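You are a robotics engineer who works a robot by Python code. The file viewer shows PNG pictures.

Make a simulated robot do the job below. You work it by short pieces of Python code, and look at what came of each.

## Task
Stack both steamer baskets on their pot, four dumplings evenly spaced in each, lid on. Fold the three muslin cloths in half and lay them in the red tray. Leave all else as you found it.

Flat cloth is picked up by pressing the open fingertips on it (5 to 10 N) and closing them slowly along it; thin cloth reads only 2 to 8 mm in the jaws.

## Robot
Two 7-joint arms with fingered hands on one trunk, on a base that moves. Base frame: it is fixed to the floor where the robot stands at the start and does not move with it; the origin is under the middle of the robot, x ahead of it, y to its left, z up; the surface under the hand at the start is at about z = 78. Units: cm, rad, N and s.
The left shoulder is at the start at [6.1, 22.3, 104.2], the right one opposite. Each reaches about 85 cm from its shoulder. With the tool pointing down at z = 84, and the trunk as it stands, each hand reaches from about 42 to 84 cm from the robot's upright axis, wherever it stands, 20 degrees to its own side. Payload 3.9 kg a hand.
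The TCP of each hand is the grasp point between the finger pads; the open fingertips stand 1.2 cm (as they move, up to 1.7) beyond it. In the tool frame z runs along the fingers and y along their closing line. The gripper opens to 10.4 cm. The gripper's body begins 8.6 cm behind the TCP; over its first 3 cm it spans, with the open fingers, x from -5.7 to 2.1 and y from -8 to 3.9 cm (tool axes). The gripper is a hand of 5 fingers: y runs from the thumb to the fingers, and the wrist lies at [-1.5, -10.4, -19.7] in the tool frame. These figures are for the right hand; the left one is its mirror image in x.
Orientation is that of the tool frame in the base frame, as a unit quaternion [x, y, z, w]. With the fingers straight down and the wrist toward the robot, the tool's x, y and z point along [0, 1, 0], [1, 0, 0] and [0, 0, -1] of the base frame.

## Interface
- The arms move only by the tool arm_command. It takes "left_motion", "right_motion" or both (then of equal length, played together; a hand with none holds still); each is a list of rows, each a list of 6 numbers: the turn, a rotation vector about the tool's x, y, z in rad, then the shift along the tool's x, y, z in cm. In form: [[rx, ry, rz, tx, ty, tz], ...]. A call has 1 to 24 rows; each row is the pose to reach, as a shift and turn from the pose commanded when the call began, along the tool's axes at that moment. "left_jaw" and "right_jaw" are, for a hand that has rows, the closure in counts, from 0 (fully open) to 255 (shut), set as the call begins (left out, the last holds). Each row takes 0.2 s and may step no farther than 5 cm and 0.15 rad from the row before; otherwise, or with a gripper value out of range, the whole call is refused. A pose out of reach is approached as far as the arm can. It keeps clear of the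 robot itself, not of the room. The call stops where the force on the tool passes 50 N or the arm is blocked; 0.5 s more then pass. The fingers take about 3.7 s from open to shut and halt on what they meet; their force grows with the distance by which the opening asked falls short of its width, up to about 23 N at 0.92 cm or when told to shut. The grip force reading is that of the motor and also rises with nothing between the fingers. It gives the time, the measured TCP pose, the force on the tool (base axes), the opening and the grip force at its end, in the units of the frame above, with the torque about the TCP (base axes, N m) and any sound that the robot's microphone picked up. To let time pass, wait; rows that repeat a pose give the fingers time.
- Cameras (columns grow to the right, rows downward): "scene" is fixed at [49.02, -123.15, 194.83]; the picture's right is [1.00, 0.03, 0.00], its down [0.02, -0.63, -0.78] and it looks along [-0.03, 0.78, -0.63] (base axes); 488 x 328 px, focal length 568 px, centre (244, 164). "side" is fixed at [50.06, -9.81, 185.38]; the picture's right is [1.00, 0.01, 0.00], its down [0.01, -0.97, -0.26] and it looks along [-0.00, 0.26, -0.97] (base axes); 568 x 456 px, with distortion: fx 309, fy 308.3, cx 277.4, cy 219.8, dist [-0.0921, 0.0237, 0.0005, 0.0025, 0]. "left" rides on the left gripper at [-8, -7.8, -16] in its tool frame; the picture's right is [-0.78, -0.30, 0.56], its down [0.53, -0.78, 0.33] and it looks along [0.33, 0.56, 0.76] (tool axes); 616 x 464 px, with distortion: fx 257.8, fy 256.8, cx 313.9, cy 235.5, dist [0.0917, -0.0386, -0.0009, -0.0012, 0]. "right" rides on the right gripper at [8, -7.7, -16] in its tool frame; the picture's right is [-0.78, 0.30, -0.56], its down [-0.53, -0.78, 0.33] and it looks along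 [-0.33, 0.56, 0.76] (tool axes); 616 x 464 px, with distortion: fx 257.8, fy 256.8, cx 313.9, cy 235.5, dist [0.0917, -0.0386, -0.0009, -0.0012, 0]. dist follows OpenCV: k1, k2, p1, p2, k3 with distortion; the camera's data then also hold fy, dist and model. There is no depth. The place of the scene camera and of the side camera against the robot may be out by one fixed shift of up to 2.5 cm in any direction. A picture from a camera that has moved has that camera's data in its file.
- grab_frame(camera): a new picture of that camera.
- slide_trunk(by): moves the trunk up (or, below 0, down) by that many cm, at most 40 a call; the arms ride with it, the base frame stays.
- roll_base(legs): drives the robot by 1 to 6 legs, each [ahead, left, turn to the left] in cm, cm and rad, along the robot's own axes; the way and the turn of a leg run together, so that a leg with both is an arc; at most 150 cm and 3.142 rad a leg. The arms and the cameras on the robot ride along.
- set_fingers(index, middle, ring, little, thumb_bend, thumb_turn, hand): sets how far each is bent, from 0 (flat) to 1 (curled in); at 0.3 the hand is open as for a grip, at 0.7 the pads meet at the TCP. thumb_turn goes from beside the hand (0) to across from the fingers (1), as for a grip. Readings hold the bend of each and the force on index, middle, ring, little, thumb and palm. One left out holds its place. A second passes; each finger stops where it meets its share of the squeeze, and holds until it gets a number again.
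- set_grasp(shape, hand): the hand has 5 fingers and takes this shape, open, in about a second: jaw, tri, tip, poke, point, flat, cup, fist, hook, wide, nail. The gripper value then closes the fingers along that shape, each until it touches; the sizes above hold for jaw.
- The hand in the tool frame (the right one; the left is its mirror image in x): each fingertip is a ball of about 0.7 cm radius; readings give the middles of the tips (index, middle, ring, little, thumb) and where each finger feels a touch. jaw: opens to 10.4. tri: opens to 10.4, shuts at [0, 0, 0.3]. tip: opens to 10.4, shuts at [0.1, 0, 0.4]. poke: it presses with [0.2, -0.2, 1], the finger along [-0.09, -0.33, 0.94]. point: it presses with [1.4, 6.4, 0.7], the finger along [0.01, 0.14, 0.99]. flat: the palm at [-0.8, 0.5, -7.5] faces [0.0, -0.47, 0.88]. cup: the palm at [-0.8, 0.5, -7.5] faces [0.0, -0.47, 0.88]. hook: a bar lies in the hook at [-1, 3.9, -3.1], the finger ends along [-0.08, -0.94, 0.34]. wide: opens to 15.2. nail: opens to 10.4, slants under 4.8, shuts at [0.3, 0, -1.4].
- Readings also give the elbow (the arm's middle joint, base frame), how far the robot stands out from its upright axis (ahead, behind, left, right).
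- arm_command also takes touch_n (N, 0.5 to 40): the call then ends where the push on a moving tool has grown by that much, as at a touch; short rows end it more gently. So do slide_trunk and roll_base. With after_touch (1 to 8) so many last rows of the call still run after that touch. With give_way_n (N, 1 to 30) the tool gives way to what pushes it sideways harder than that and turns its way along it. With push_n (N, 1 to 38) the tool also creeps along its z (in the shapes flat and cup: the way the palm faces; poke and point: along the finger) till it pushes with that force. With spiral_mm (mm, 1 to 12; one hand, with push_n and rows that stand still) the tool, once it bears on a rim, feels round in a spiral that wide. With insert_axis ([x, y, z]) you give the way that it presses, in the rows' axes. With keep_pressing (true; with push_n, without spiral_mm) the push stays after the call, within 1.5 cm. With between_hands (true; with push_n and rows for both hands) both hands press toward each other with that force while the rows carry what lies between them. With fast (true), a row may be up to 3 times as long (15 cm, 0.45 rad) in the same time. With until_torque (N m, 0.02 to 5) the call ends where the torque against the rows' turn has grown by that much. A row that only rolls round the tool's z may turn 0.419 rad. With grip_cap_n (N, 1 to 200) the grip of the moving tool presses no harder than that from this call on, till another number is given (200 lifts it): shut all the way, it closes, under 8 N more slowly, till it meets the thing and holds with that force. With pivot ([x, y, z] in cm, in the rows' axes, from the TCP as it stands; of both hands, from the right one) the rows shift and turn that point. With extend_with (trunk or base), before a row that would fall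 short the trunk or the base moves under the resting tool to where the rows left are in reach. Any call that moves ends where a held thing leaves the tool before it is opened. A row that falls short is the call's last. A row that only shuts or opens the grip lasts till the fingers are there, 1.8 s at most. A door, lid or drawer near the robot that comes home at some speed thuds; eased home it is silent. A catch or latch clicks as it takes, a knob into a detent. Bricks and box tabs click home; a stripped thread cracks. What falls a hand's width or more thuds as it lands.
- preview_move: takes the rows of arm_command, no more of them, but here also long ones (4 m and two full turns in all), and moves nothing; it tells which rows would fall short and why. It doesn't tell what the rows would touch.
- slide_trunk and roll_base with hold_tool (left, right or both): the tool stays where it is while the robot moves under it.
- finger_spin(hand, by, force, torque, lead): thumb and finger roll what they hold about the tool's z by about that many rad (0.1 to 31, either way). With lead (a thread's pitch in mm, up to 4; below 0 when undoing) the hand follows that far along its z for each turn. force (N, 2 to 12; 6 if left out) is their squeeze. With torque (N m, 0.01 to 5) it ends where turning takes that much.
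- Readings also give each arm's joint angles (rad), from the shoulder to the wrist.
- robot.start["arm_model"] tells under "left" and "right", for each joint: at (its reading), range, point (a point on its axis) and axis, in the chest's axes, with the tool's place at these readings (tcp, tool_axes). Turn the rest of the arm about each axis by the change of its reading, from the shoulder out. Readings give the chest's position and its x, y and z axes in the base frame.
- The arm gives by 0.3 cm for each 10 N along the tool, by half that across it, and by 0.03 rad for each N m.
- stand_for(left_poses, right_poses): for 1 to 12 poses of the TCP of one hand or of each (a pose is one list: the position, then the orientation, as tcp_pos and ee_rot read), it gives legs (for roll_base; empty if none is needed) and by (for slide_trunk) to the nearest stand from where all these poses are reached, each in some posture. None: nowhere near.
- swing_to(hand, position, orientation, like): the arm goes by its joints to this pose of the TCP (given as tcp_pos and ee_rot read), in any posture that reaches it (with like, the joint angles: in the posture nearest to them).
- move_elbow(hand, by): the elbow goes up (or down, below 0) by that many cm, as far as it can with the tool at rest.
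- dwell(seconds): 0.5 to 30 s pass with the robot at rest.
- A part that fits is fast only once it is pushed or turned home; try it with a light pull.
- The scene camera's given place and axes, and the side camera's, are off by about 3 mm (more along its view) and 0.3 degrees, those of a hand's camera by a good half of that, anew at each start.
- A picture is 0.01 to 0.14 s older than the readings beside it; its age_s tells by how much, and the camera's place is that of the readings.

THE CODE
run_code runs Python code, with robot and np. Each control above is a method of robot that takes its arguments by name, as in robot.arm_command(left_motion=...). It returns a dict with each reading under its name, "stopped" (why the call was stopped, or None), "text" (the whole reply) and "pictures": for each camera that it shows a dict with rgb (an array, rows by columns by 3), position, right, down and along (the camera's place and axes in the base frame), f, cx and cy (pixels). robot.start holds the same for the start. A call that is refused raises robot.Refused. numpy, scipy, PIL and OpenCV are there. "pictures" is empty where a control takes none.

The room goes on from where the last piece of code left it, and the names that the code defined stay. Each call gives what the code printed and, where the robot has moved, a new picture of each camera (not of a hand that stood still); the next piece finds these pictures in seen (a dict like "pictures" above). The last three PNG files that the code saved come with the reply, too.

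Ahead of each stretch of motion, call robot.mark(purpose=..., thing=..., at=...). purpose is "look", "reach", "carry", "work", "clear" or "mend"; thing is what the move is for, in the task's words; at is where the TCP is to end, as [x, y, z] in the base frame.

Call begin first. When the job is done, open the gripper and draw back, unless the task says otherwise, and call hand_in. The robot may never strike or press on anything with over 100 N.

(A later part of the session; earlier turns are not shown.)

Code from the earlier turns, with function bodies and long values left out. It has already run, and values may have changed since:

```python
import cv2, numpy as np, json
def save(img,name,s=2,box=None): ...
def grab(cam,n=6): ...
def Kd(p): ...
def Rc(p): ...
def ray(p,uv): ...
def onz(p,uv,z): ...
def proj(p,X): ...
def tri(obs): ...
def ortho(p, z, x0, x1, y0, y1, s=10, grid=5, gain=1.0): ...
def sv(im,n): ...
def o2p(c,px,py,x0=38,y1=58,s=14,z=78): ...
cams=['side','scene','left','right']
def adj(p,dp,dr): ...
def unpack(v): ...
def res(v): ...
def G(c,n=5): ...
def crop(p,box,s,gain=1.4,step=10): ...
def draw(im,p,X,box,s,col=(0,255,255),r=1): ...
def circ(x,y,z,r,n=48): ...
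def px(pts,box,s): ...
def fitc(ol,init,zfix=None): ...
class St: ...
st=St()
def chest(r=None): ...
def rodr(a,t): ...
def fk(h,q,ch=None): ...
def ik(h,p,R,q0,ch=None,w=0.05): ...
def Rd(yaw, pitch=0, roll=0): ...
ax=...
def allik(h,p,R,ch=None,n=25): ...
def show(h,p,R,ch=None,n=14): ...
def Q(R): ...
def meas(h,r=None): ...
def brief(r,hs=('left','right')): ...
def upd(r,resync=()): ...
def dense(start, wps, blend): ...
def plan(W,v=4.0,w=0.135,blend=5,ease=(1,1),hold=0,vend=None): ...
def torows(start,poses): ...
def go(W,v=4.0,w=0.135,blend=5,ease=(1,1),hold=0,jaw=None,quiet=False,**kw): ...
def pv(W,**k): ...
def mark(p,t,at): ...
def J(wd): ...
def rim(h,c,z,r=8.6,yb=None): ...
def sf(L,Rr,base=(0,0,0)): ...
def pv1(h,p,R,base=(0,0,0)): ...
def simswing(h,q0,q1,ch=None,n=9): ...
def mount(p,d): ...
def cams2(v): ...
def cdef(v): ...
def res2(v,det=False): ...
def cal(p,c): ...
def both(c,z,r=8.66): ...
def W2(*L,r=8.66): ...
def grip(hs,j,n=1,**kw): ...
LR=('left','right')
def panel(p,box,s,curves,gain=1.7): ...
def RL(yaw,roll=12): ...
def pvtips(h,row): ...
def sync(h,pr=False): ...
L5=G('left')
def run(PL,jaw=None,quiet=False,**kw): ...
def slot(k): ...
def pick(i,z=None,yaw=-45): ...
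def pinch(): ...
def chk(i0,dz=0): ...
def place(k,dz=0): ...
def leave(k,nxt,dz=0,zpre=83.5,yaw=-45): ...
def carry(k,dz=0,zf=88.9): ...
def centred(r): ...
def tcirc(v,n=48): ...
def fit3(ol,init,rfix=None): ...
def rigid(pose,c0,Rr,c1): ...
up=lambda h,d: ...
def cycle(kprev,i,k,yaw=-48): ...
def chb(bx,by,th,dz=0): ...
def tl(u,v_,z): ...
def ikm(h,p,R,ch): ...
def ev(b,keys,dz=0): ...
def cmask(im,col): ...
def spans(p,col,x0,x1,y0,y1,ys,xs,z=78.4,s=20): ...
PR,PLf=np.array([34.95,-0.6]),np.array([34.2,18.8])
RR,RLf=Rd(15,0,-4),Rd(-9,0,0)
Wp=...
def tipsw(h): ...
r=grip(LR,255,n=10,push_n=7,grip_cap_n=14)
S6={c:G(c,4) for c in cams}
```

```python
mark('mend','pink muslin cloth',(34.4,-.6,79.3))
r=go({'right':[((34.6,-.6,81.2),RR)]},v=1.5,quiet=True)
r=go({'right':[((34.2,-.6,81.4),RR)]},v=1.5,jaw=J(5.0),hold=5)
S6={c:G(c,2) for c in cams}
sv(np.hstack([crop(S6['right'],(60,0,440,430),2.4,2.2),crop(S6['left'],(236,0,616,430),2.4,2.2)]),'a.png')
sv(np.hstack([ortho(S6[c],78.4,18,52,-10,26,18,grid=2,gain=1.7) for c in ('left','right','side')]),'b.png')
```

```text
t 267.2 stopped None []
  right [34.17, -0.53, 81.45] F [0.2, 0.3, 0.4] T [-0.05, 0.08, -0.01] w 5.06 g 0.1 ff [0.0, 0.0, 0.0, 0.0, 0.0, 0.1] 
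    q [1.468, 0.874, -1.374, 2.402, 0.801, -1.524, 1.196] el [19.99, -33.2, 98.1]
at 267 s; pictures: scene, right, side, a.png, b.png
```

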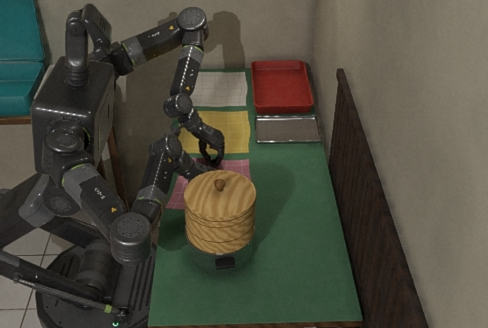

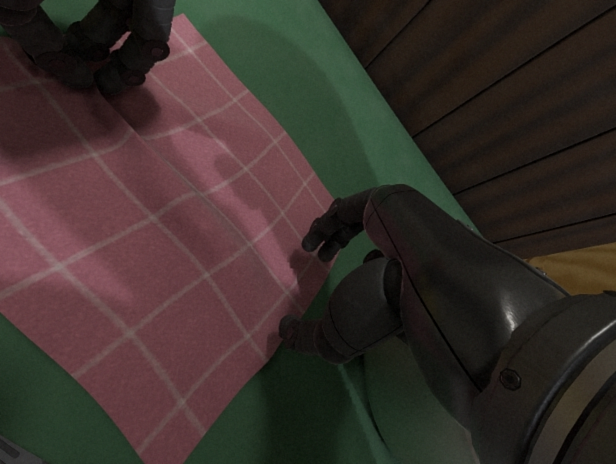

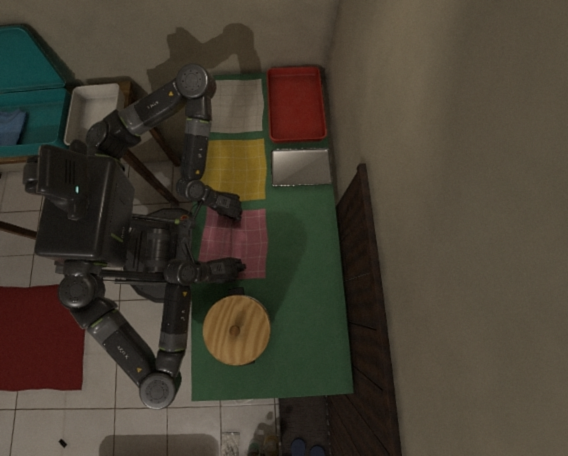

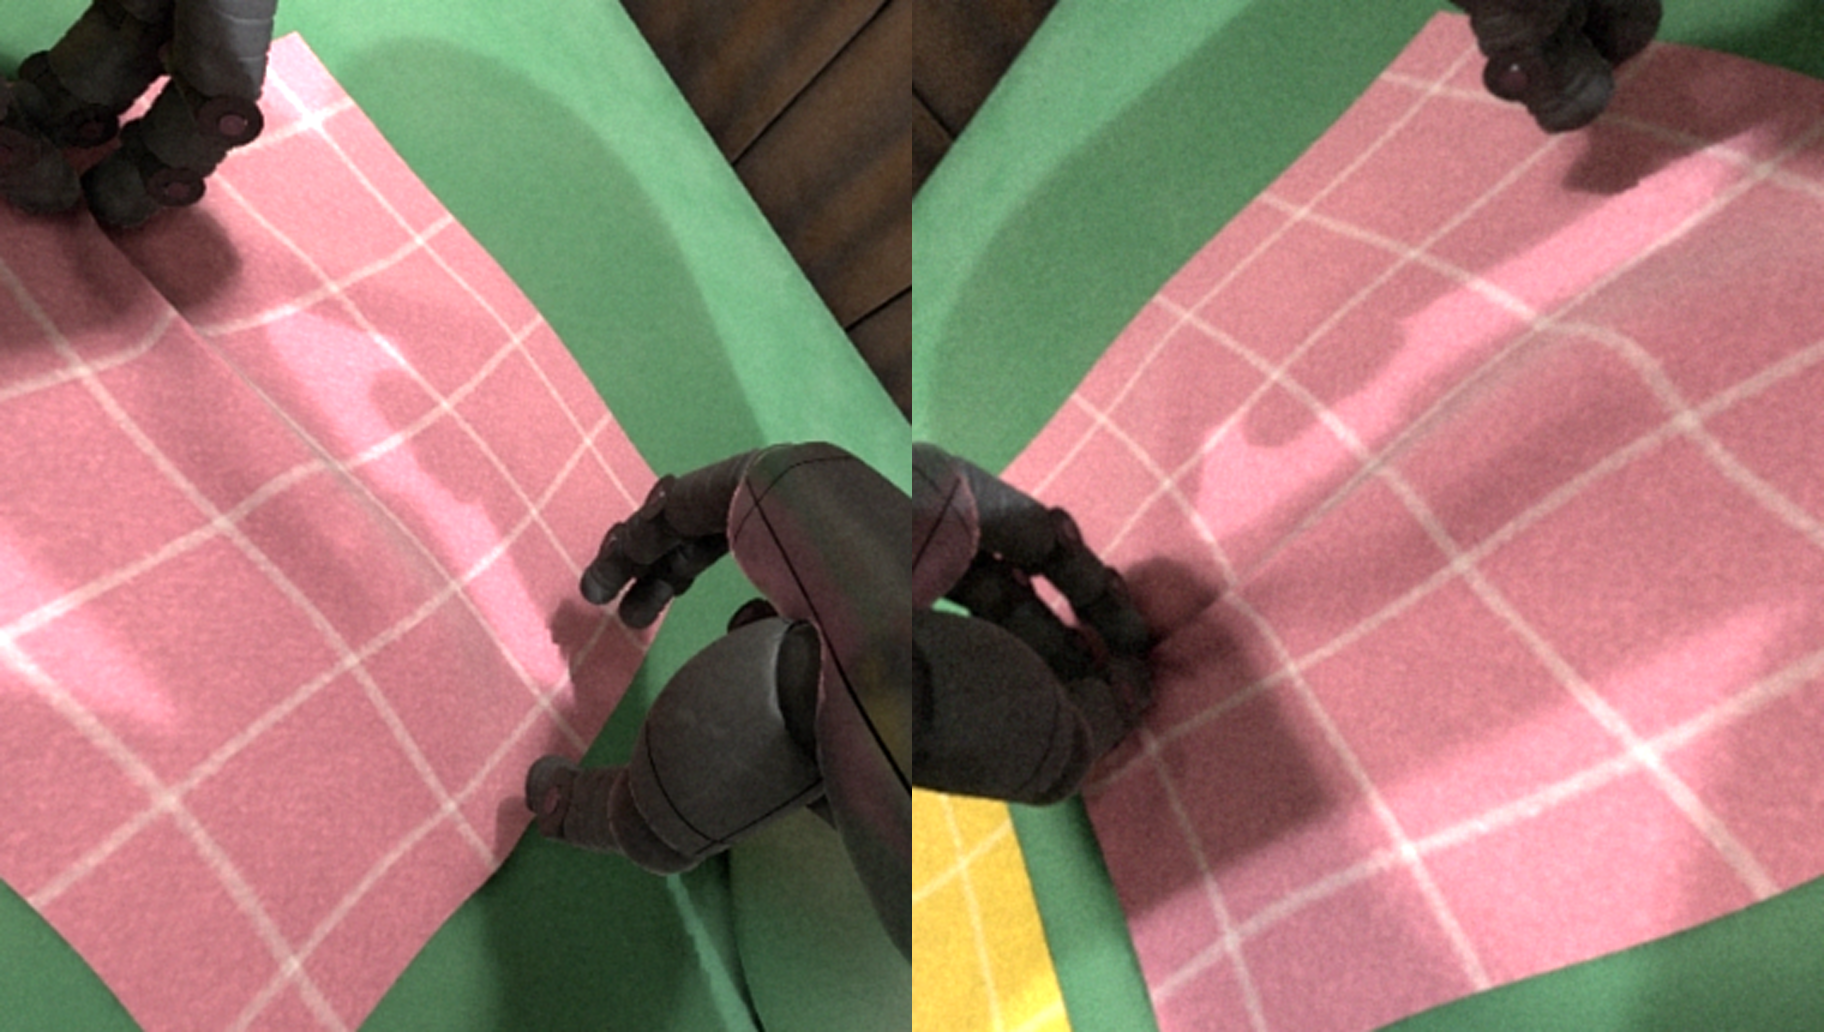

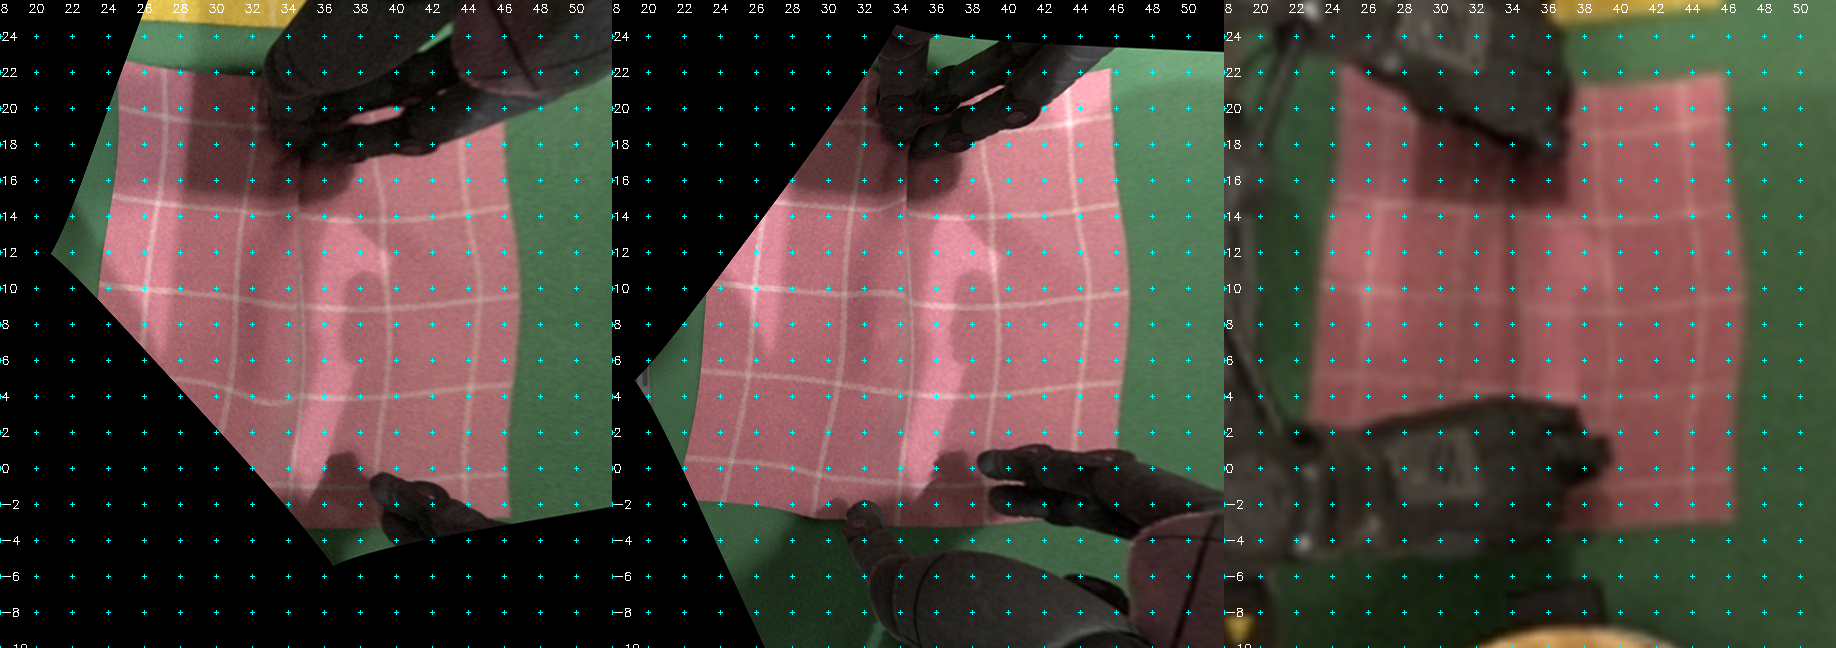

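```python
import matplotlib; matplotlib.use('Agg'); import matplotlib.pyplot as plt
from scipy.ndimage import gaussian_filter1d as gf
def edge_x(p,x0,x1,y0,y1,s=20):
    im=ortho(p,78.4,x0,x1,y0,y1,s,grid=0).astype(float); f=(im[...,0]-im[...,1])/(im[...,0]+im[...,1]+1)
    g=-np.gradient(gf(f,1.5,axis=1),axis=1); g=np.maximum(g-0.4*g.max(1,keepdims=True),0)**2
    return y1-np.arange(len(g))/s,x0+(g*np.arange(g.shape[1])).sum(1)/(g.sum(1)+1e-12)/s
fig,ax=plt.subplots(3,2,figsize=(16,10))
for i,(p,rg) in enumerate([(L5,(43.5,47,26.3,39)),(S6['right'],(45,48,2,21.5)),(S6['left'],(45,48,-2.3,17))]):
    y,x=edge_x(p,*rg); ax[i,0].plot(y,x); ax[i,1].plot(y[8:-8],(np.gradient(gf(x,4))/np.gradient(y))[8:-8]); ax[i,1].grid(); ax[i,0].grid()
plt.tight_layout(); plt.savefig('a.png',dpi=80)
L_,R_=G('left',4),G('right',4)
sv(np.hstack([crop(R_,(30,30,190,190),5.5,3.5),crop(L_,(280,200,440,360),5.5,3.5)]),'b.png')
```

```text
Traceback (most recent call last):
  File "code70", line 2, in <module>
    import matplotlib; matplotlib.use('Agg'); import matplotlib.pyplot as plt
    ^^^^^^^^^^^^^^^^^
ModuleNotFoundError: No module named 'matplotlib'
at 267 s; pictures: none, as the robot has not moved
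```

```python
from scipy.ndimage import gaussian_filter1d as gf
def edge_x(p,x0,x1,y0,y1,s=20):
    im=ortho(p,78.4,x0,x1,y0,y1,s,grid=0).astype(float); f=(im[...,0]-im[...,1])/(im[...,0]+im[...,1]+1)
    g=-np.gradient(gf(f,1.5,axis=1),axis=1); g=np.maximum(g-0.4*g.max(1,keepdims=True),0)**2
    return y1-np.arange(len(g))/s,x0+(g*np.arange(g.shape[1])).sum(1)/(g.sum(1)+1e-12)/s
def plot(x,y,w=700,h=260):
    im=np.full((h,w,3),255,np.uint8); X=(x-x.min())/np.ptp(x)*(w-20)+10; lo,hi=np.percentile(y,[1,99]); Y=h-20-(np.clip(y,lo,hi)-lo)/(hi-lo)*(h-40)
    for t in range(int(np.ceil(x.min())),int(x.max())+1):
        u=int((t-x.min())/np.ptp(x)*(w-20)+10); cv2.line(im,(u,0),(u,h),(220,220,220),1); cv2.putText(im,str(t),(u-5,h-4),0,.35,(0,0,0),1)
    cv2.polylines(im,[np.c_[X,Y].astype(np.int32)],False,(200,0,0),1); cv2.putText(im,'%.2f..%.2f'%(lo,hi),(5,12),0,.4,(0,0,0),1); return im
rows=[]
for i,(p,rg) in enumerate([(L5,(43.5,47,26.3,39)),(S6['right'],(45,47.6,2,21.5)),(S6['left'],(45,47.6,-2.3,17))]):
    y,x=edge_x(p,*rg); rows.append(np.hstack([plot(y,x),plot(y[8:-8],(np.gradient(gf(x,4))/np.gradient(y))[8:-8])]))
sv(np.vstack(rows),'a.png')
L_,R_=G('left',4),G('right',4)
sv(np.hstack([crop(R_,(30,30,190,190),5.5,3.5),crop(L_,(280,200,440,360),5.5,3.5)]),'b.png')
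```

```text
at 267 s; pictures: a.png, b.png
```

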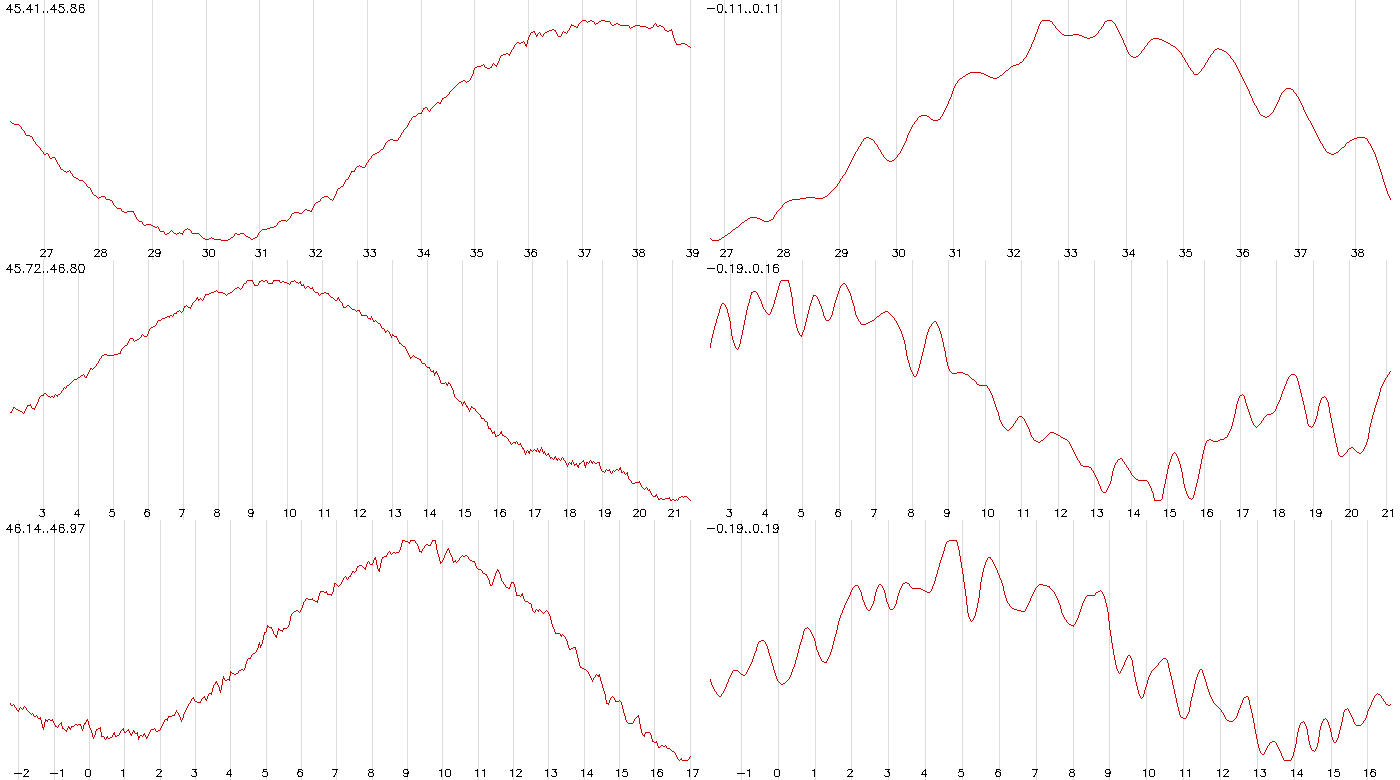

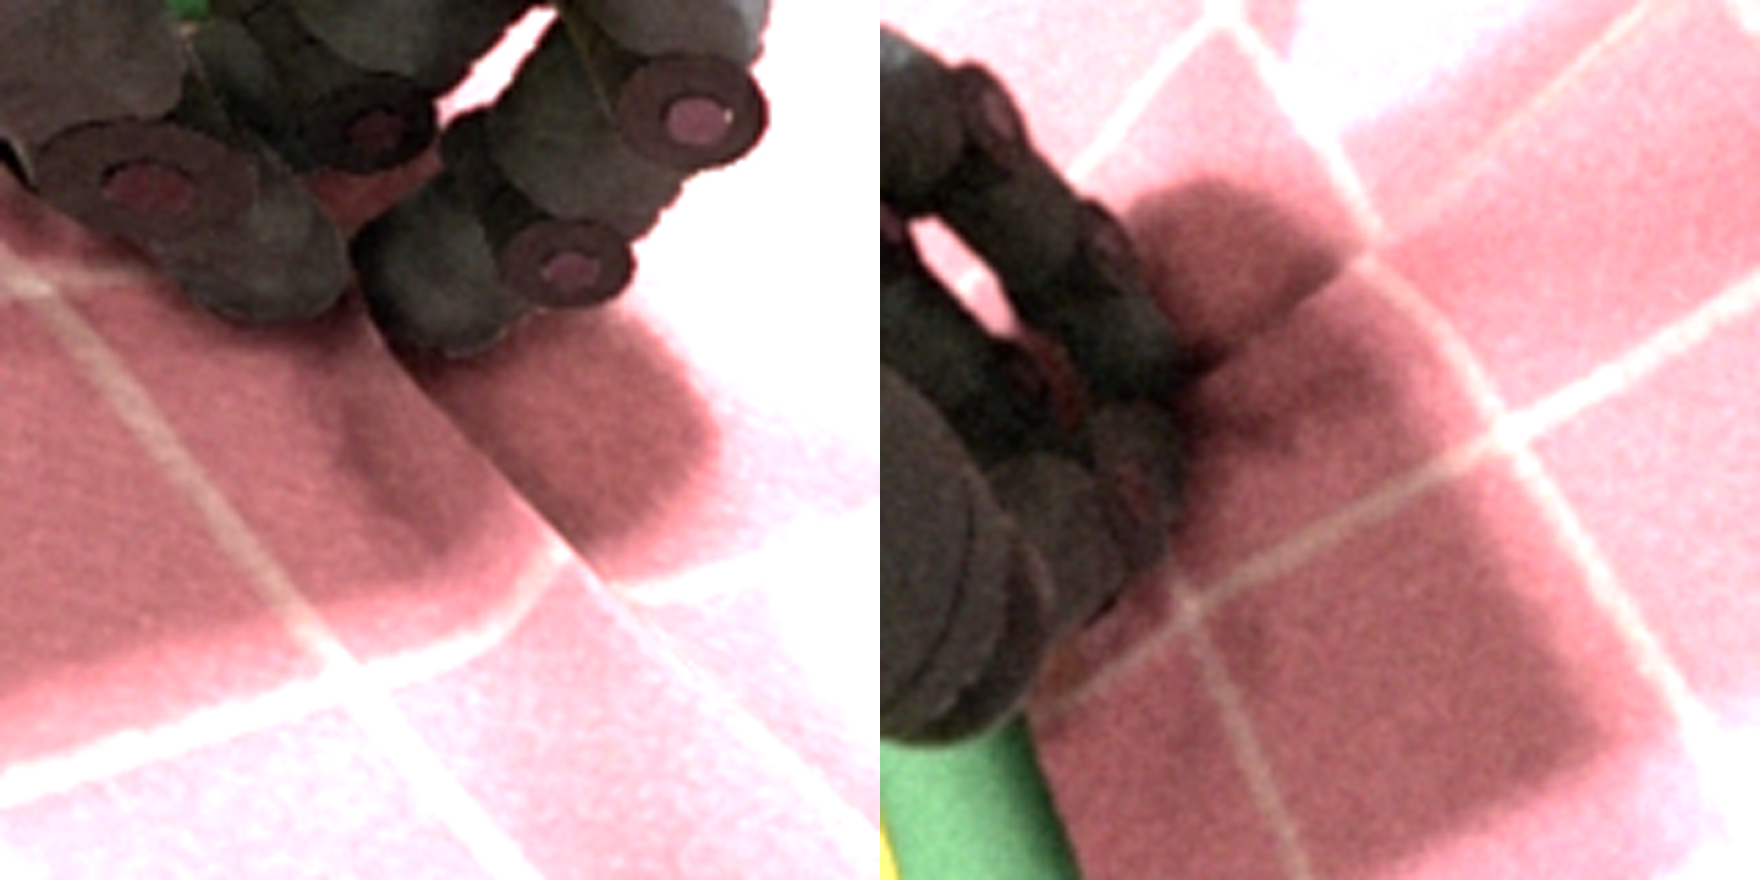

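```python
PR=np.array([34.0,-0.25]); RR=Rd(13,0,0)
r=go({'right':[((*PR,79.55),RR)]},v=.9,ease=(0,1),quiet=True)
r=grip(['right'],None,n=3,push_n=9); print(tipsw('right'))
r=grip(['right'],255,n=10,push_n=9,grip_cap_n=14); print(r['right_fingertips'],tipsw('right'))
S6={c:G(c,2) for c in ('left','right','side')}
sv(np.hstack([crop(S6['right'],(60,0,440,430),2.4,2.2),crop(S6['left'],(236,0,616,430),2.4,2.2)]),'a.png')
sv(np.hstack([ortho(S6[c],78.4,18,52,-10,26,18,grid=2,gain=1.7) for c in ('left','right','side')]),'b.png')
```

```text
t 269.5 stopped None []
  right [34.04, -0.15, 79.17] F [0.2, 0.6, 14.3] T [-0.13, 0.35, -0.07] w 5.06 g 0.1 ff [0.0, 0.1, 0.1, 0.1, 0.0, 0.0] 
    q [1.389, 0.894, -1.382, 2.388, 0.737, -1.454, 1.243] el [19.0, -33.6, 96.6]
[[36.99  1.35 78.74]
 [37.43 -0.32 78.77]
 [30.86 -0.93 78.9 ]]
t 271.7 stopped stopped in row 3 (right hand): the held thing left the tool; the commanded pose is now the measured one []
  right [34.05, -0.13, 79.19] F [1.7, 0.7, 3.1] T [-0.04, 0.07, -0.02] w 2.2 g 0.0 ff [0.0, 0.0, 0.0, 0.1, 0.0, 0.0] 
    q [1.388, 0.895, -1.381, 2.393, 0.733, -1.457, 1.246] el [18.9, -33.6, 96.5]
[[0.9, 1.18, 0.43], [-0.92, 1.86, 0.47], [-2.48, -0.74, -5.53], [-3.6, -0.89, -6.2], [0.14, -2.09, 0.27]] [[35.    1.01 78.76]
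 [36.07 -0.61 78.72]
 [31.98 -0.46 78.92]]
at 273 s; pictures: scene, right, side, a.png, b.png
```

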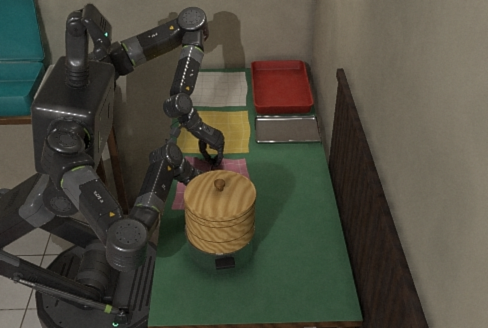

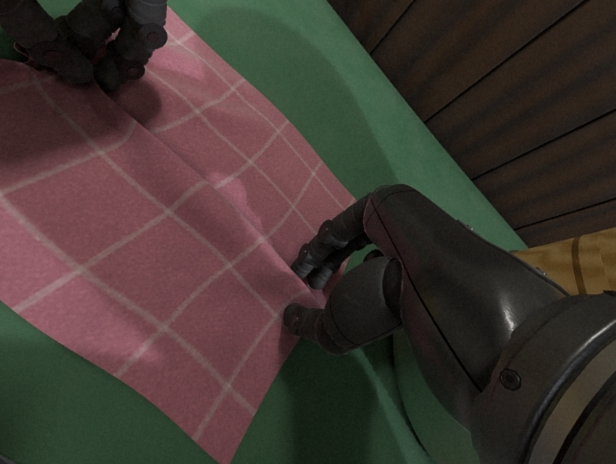

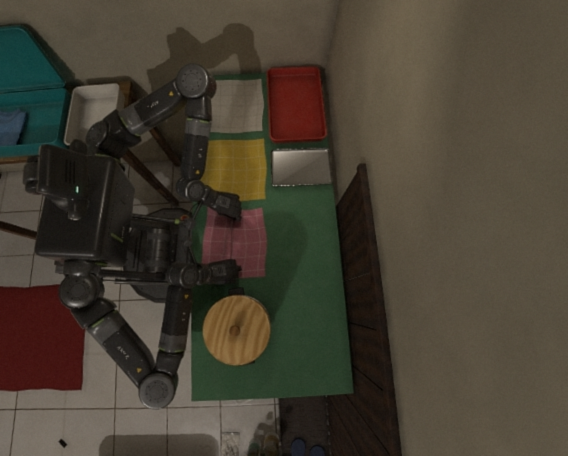

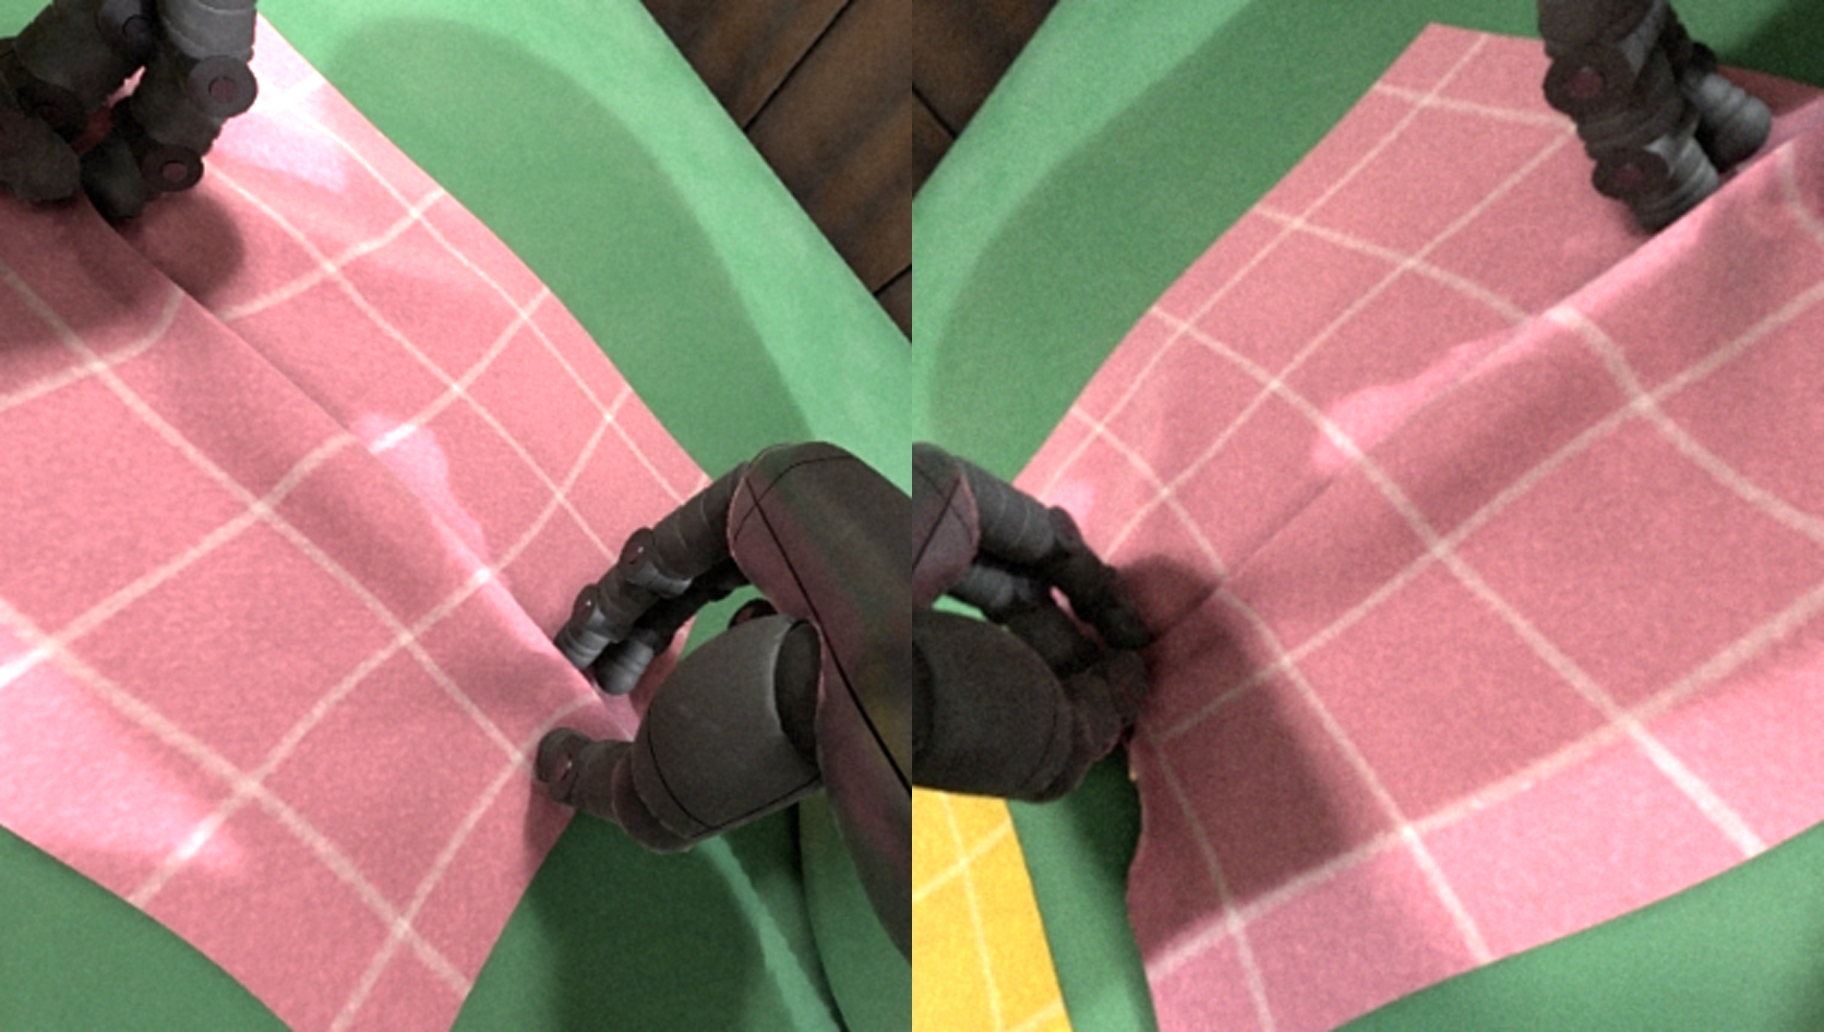

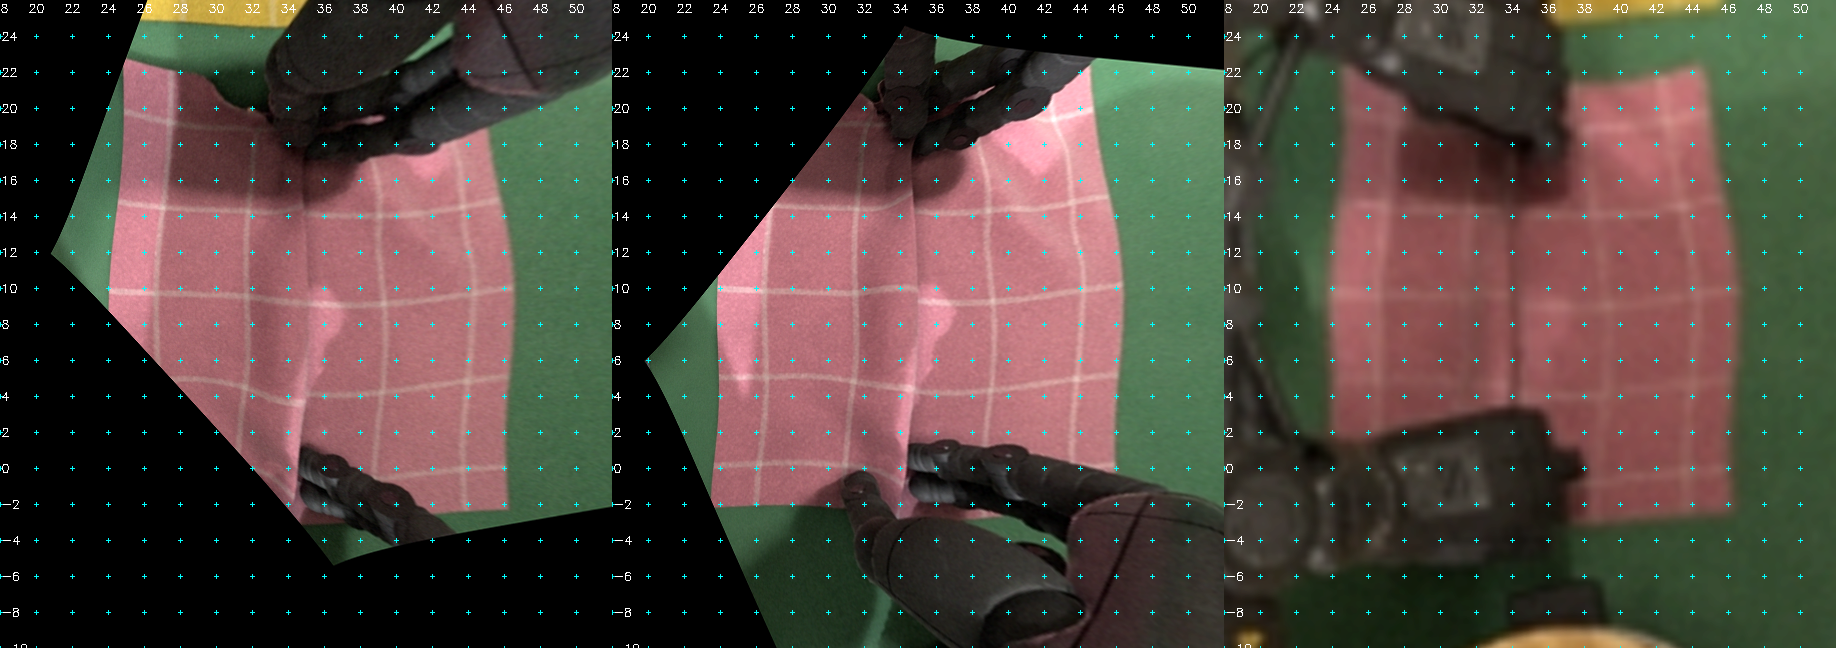

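```python
sync('right'); RR=Rd(12,-2.5,0); PR=np.array([34.85,0.05])
p=st.cmd['right'][0]
r=go({'right':[((p[0],p[1],80.3),Rd(13)),((*PR,80.3),RR),((*PR,79.4),RR)]},v=.7,blend=.3,quiet=True,jaw=J(2.6))
r=grip(['right'],None,n=3,push_n=7); print(tipsw('right'))
S6={c:G(c,2) for c in ('left','right')}
sv(np.hstack([ortho(S6[c],78.4,22,48,-6,12,30,grid=2,gain=1.7) for c in ('left','right')]),'b.png')
```

```text
t 275.0 stopped None []
  right [34.97, 0.16, 79.22] F [0.1, 0.1, 7.9] T [-0.01, -0.04, -0.02] w 2.53 g 0.1 ff [0.0, 0.0, 0.0, 0.0, 0.0, 0.0] 
    q [1.398, 0.864, -1.363, 2.334, 0.789, -1.466, 1.223] el [19.7, -32.9, 96.5]
[[36.59  1.36 78.72]
 [36.97 -0.3  78.75]
 [32.95 -0.23 79.01]]
at 275 s; pictures: scene, right, side, b.png
```

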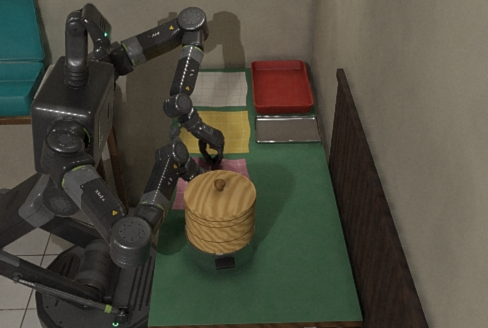

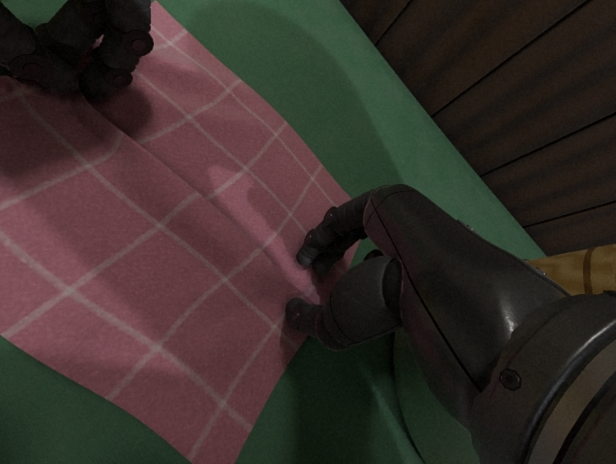

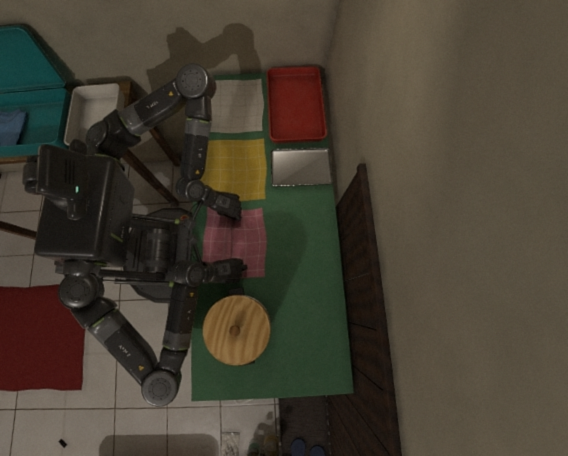

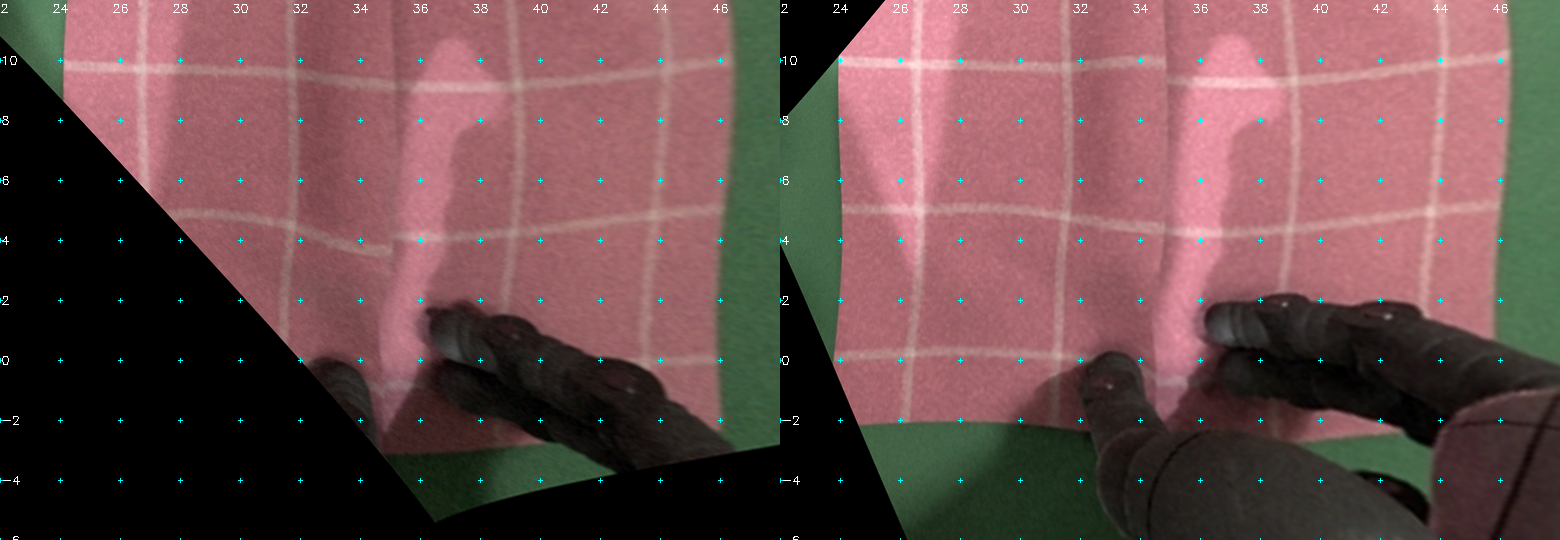

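```python
p=st.cmd['right'][0]
r=run({'right':[(p,Rd(12,-1.5,0))]*8},jaw=255,push_n=7,grip_cap_n=14); print(r['right_fingertips'],tipsw('right'))
S6={c:G(c,2) for c in ('left','right')}
sv(np.hstack([crop(S6['right'],(60,0,440,430),2.4,2.2),crop(S6['left'],(236,0,616,430),2.4,2.2)]),'a.png')
sv(np.hstack([ortho(S6[c],78.4,22,48,-6,24,24,grid=2,gain=1.7) for c in ('left','right')]),'b.png')
```

```text
t 277.2 stopped None []
  right [35.03, 0.19, 79.22] F [3.6, 0.8, 5.8] T [0.0, 0.0, -0.04] w 0.02 g 14.0 ff [0.1, 0.0, 0.0, 0.1, 0.0, 0.1] 
    q [1.391, 0.869, -1.363, 2.346, 0.764, -1.463, 1.234] el [19.6, -33.0, 96.4]
[[0.88, 0.91, 0.46], [-0.92, 1.02, 0.19], [-2.36, -0.71, -5.82], [-3.59, -0.85, -6.57], [-0.02, 0.27, -0.01]] [[35.73  1.24 78.75]
 [36.22 -0.5  79.01]
 [35.3   0.23 79.23]]
at 277 s; pictures: scene, right, side, a.png, b.png
```

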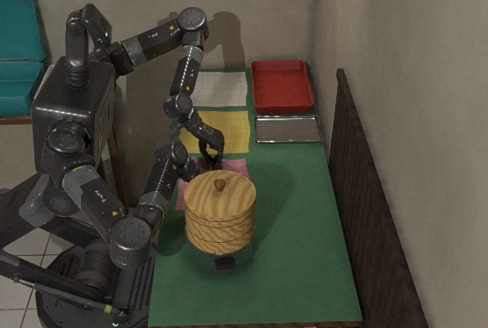

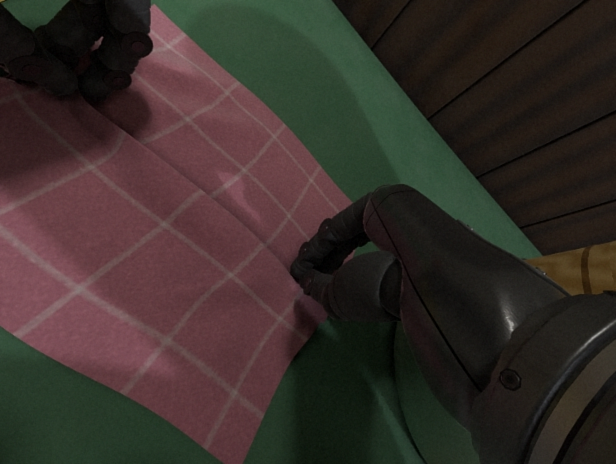

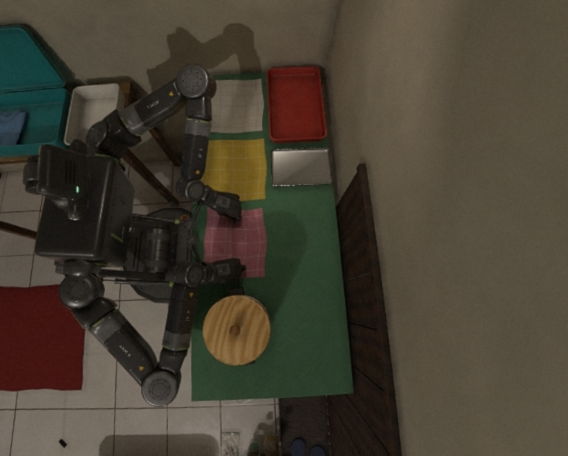

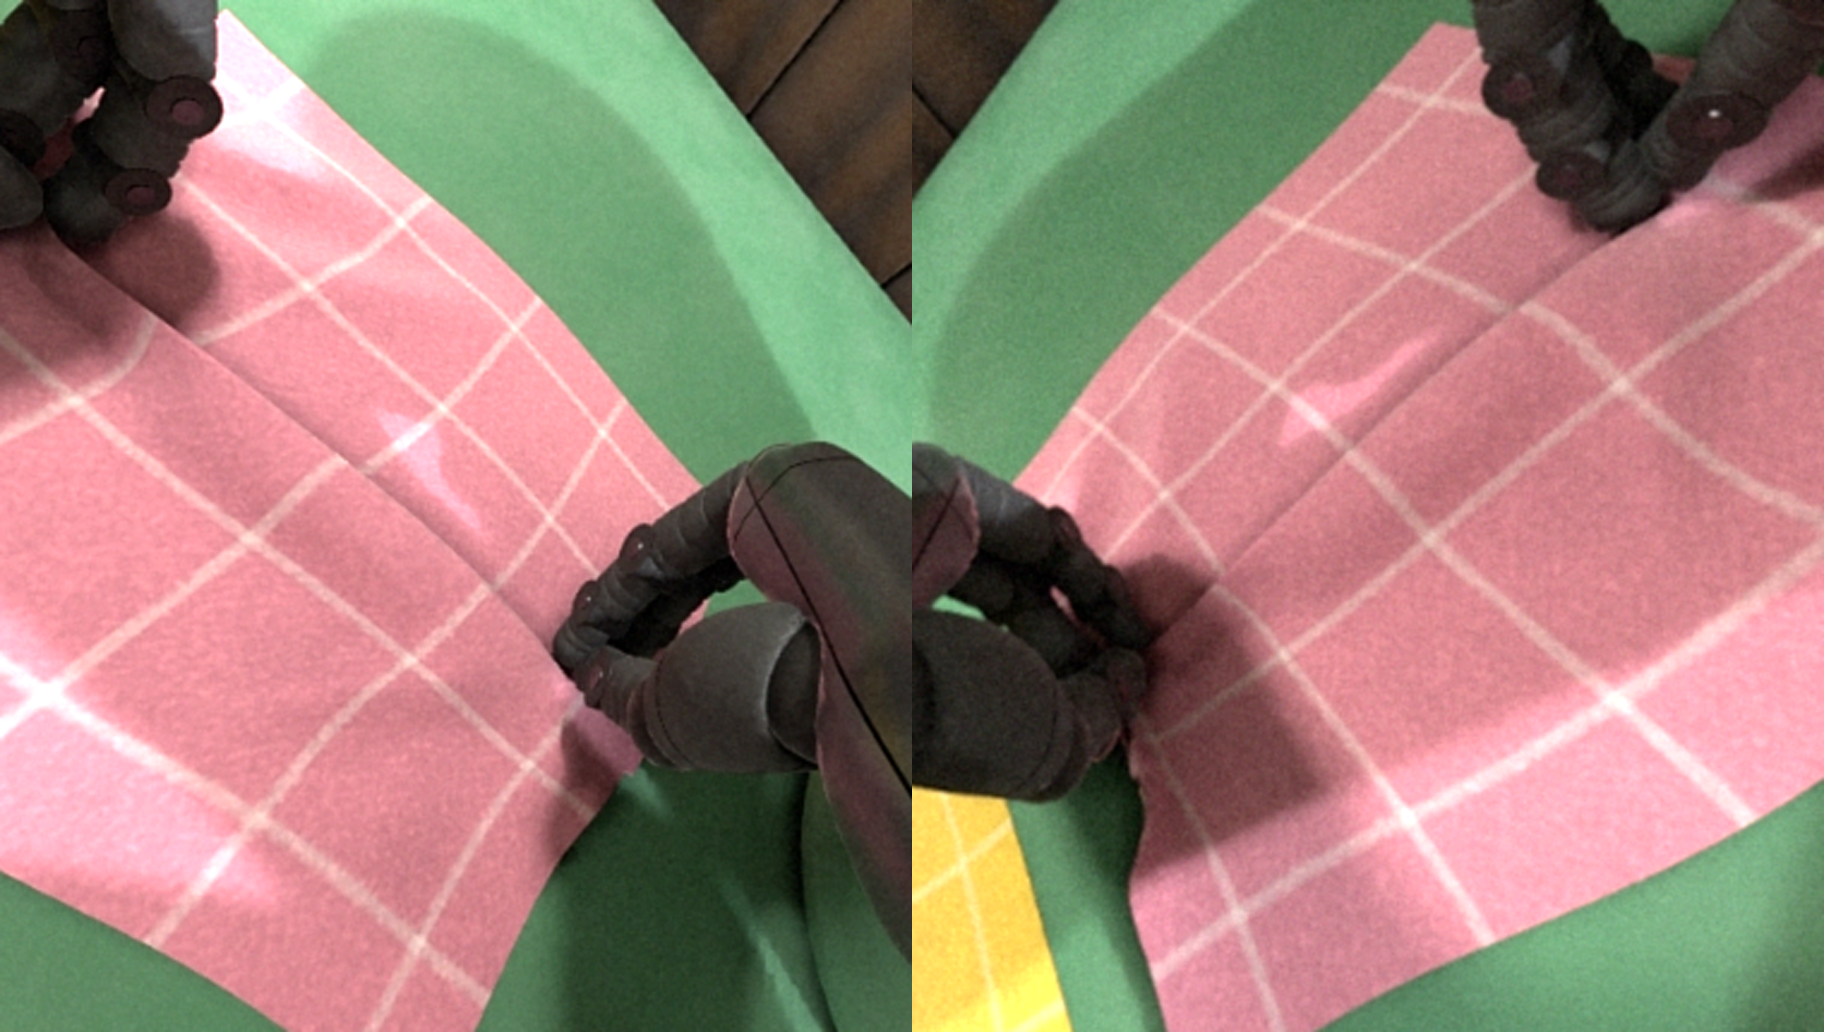

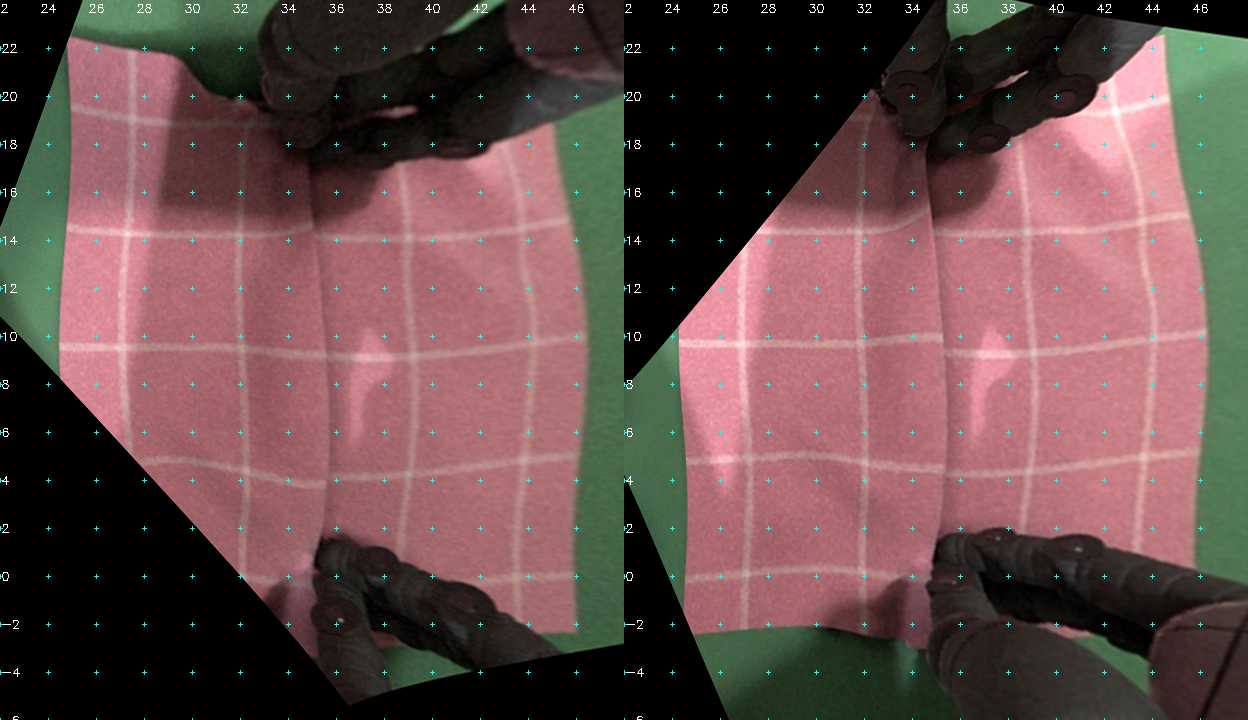

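```python
for h in LR: sync(h)
mark('mend','pink muslin cloth',(35.8,0,81))
r=run({'left':[st.cmd['left']]*8,'right':[(st.cmd['right'][0],Rd(12,.5,0))]*8},jaw=J(5.2),push_n=6)
for h in LR: print(tipsw(h))
r=go({h:[(st.cmd[h][0]+[0,0,2.5],st.cmd[h][1])] for h in LR},v=1.3,quiet=True)
S6={c:G(c,2) for c in ('left','right','side')}
sv(np.hstack([crop(S6['right'],(60,0,440,430),2.4,2.2),crop(S6['left'],(236,0,616,430),2.4,2.2)]),'a.png')
sv(np.hstack([ortho(S6[c],78.4,18,52,-10,26,18,grid=2,gain=1.7) for c in ('left','right','side')]),'b.png')
```

```text
t 279.3 stopped None []
  left [34.57, 18.78, 79.13] F [3.9, -0.4, 6.2] T [-0.17, -0.12, -0.02] w 3.56 g 1.7 ff [0.0, 0.0, 0.0, 0.0, 0.4, 0.0] 
    q [2.068, 0.48, -2.094, 2.293, 0.834, -1.223, 1.88] el [26.8, 48.9, 112.29]
  right [34.97, 0.12, 79.14] F [0.9, 0.3, 4.7] T [-0.02, 0.02, -0.01] w 3.08 g 1.6 ff [0.0, 0.0, 0.0, 0.0, 0.0, 0.0] 
    q [1.377, 0.876, -1.37, 2.365, 0.719, -1.457, 1.248] el [19.3, -33.2, 96.2]
[[37.35 17.46 78.7 ]
 [37.27 19.25 78.83]
 [32.92 18.95 78.84]]
[[37.17  1.41 78.75]
 [37.02 -0.42 78.91]
 [33.23 -0.18 78.85]]
at 281 s; pictures: scene, right, left, side, a.png, b.png
```

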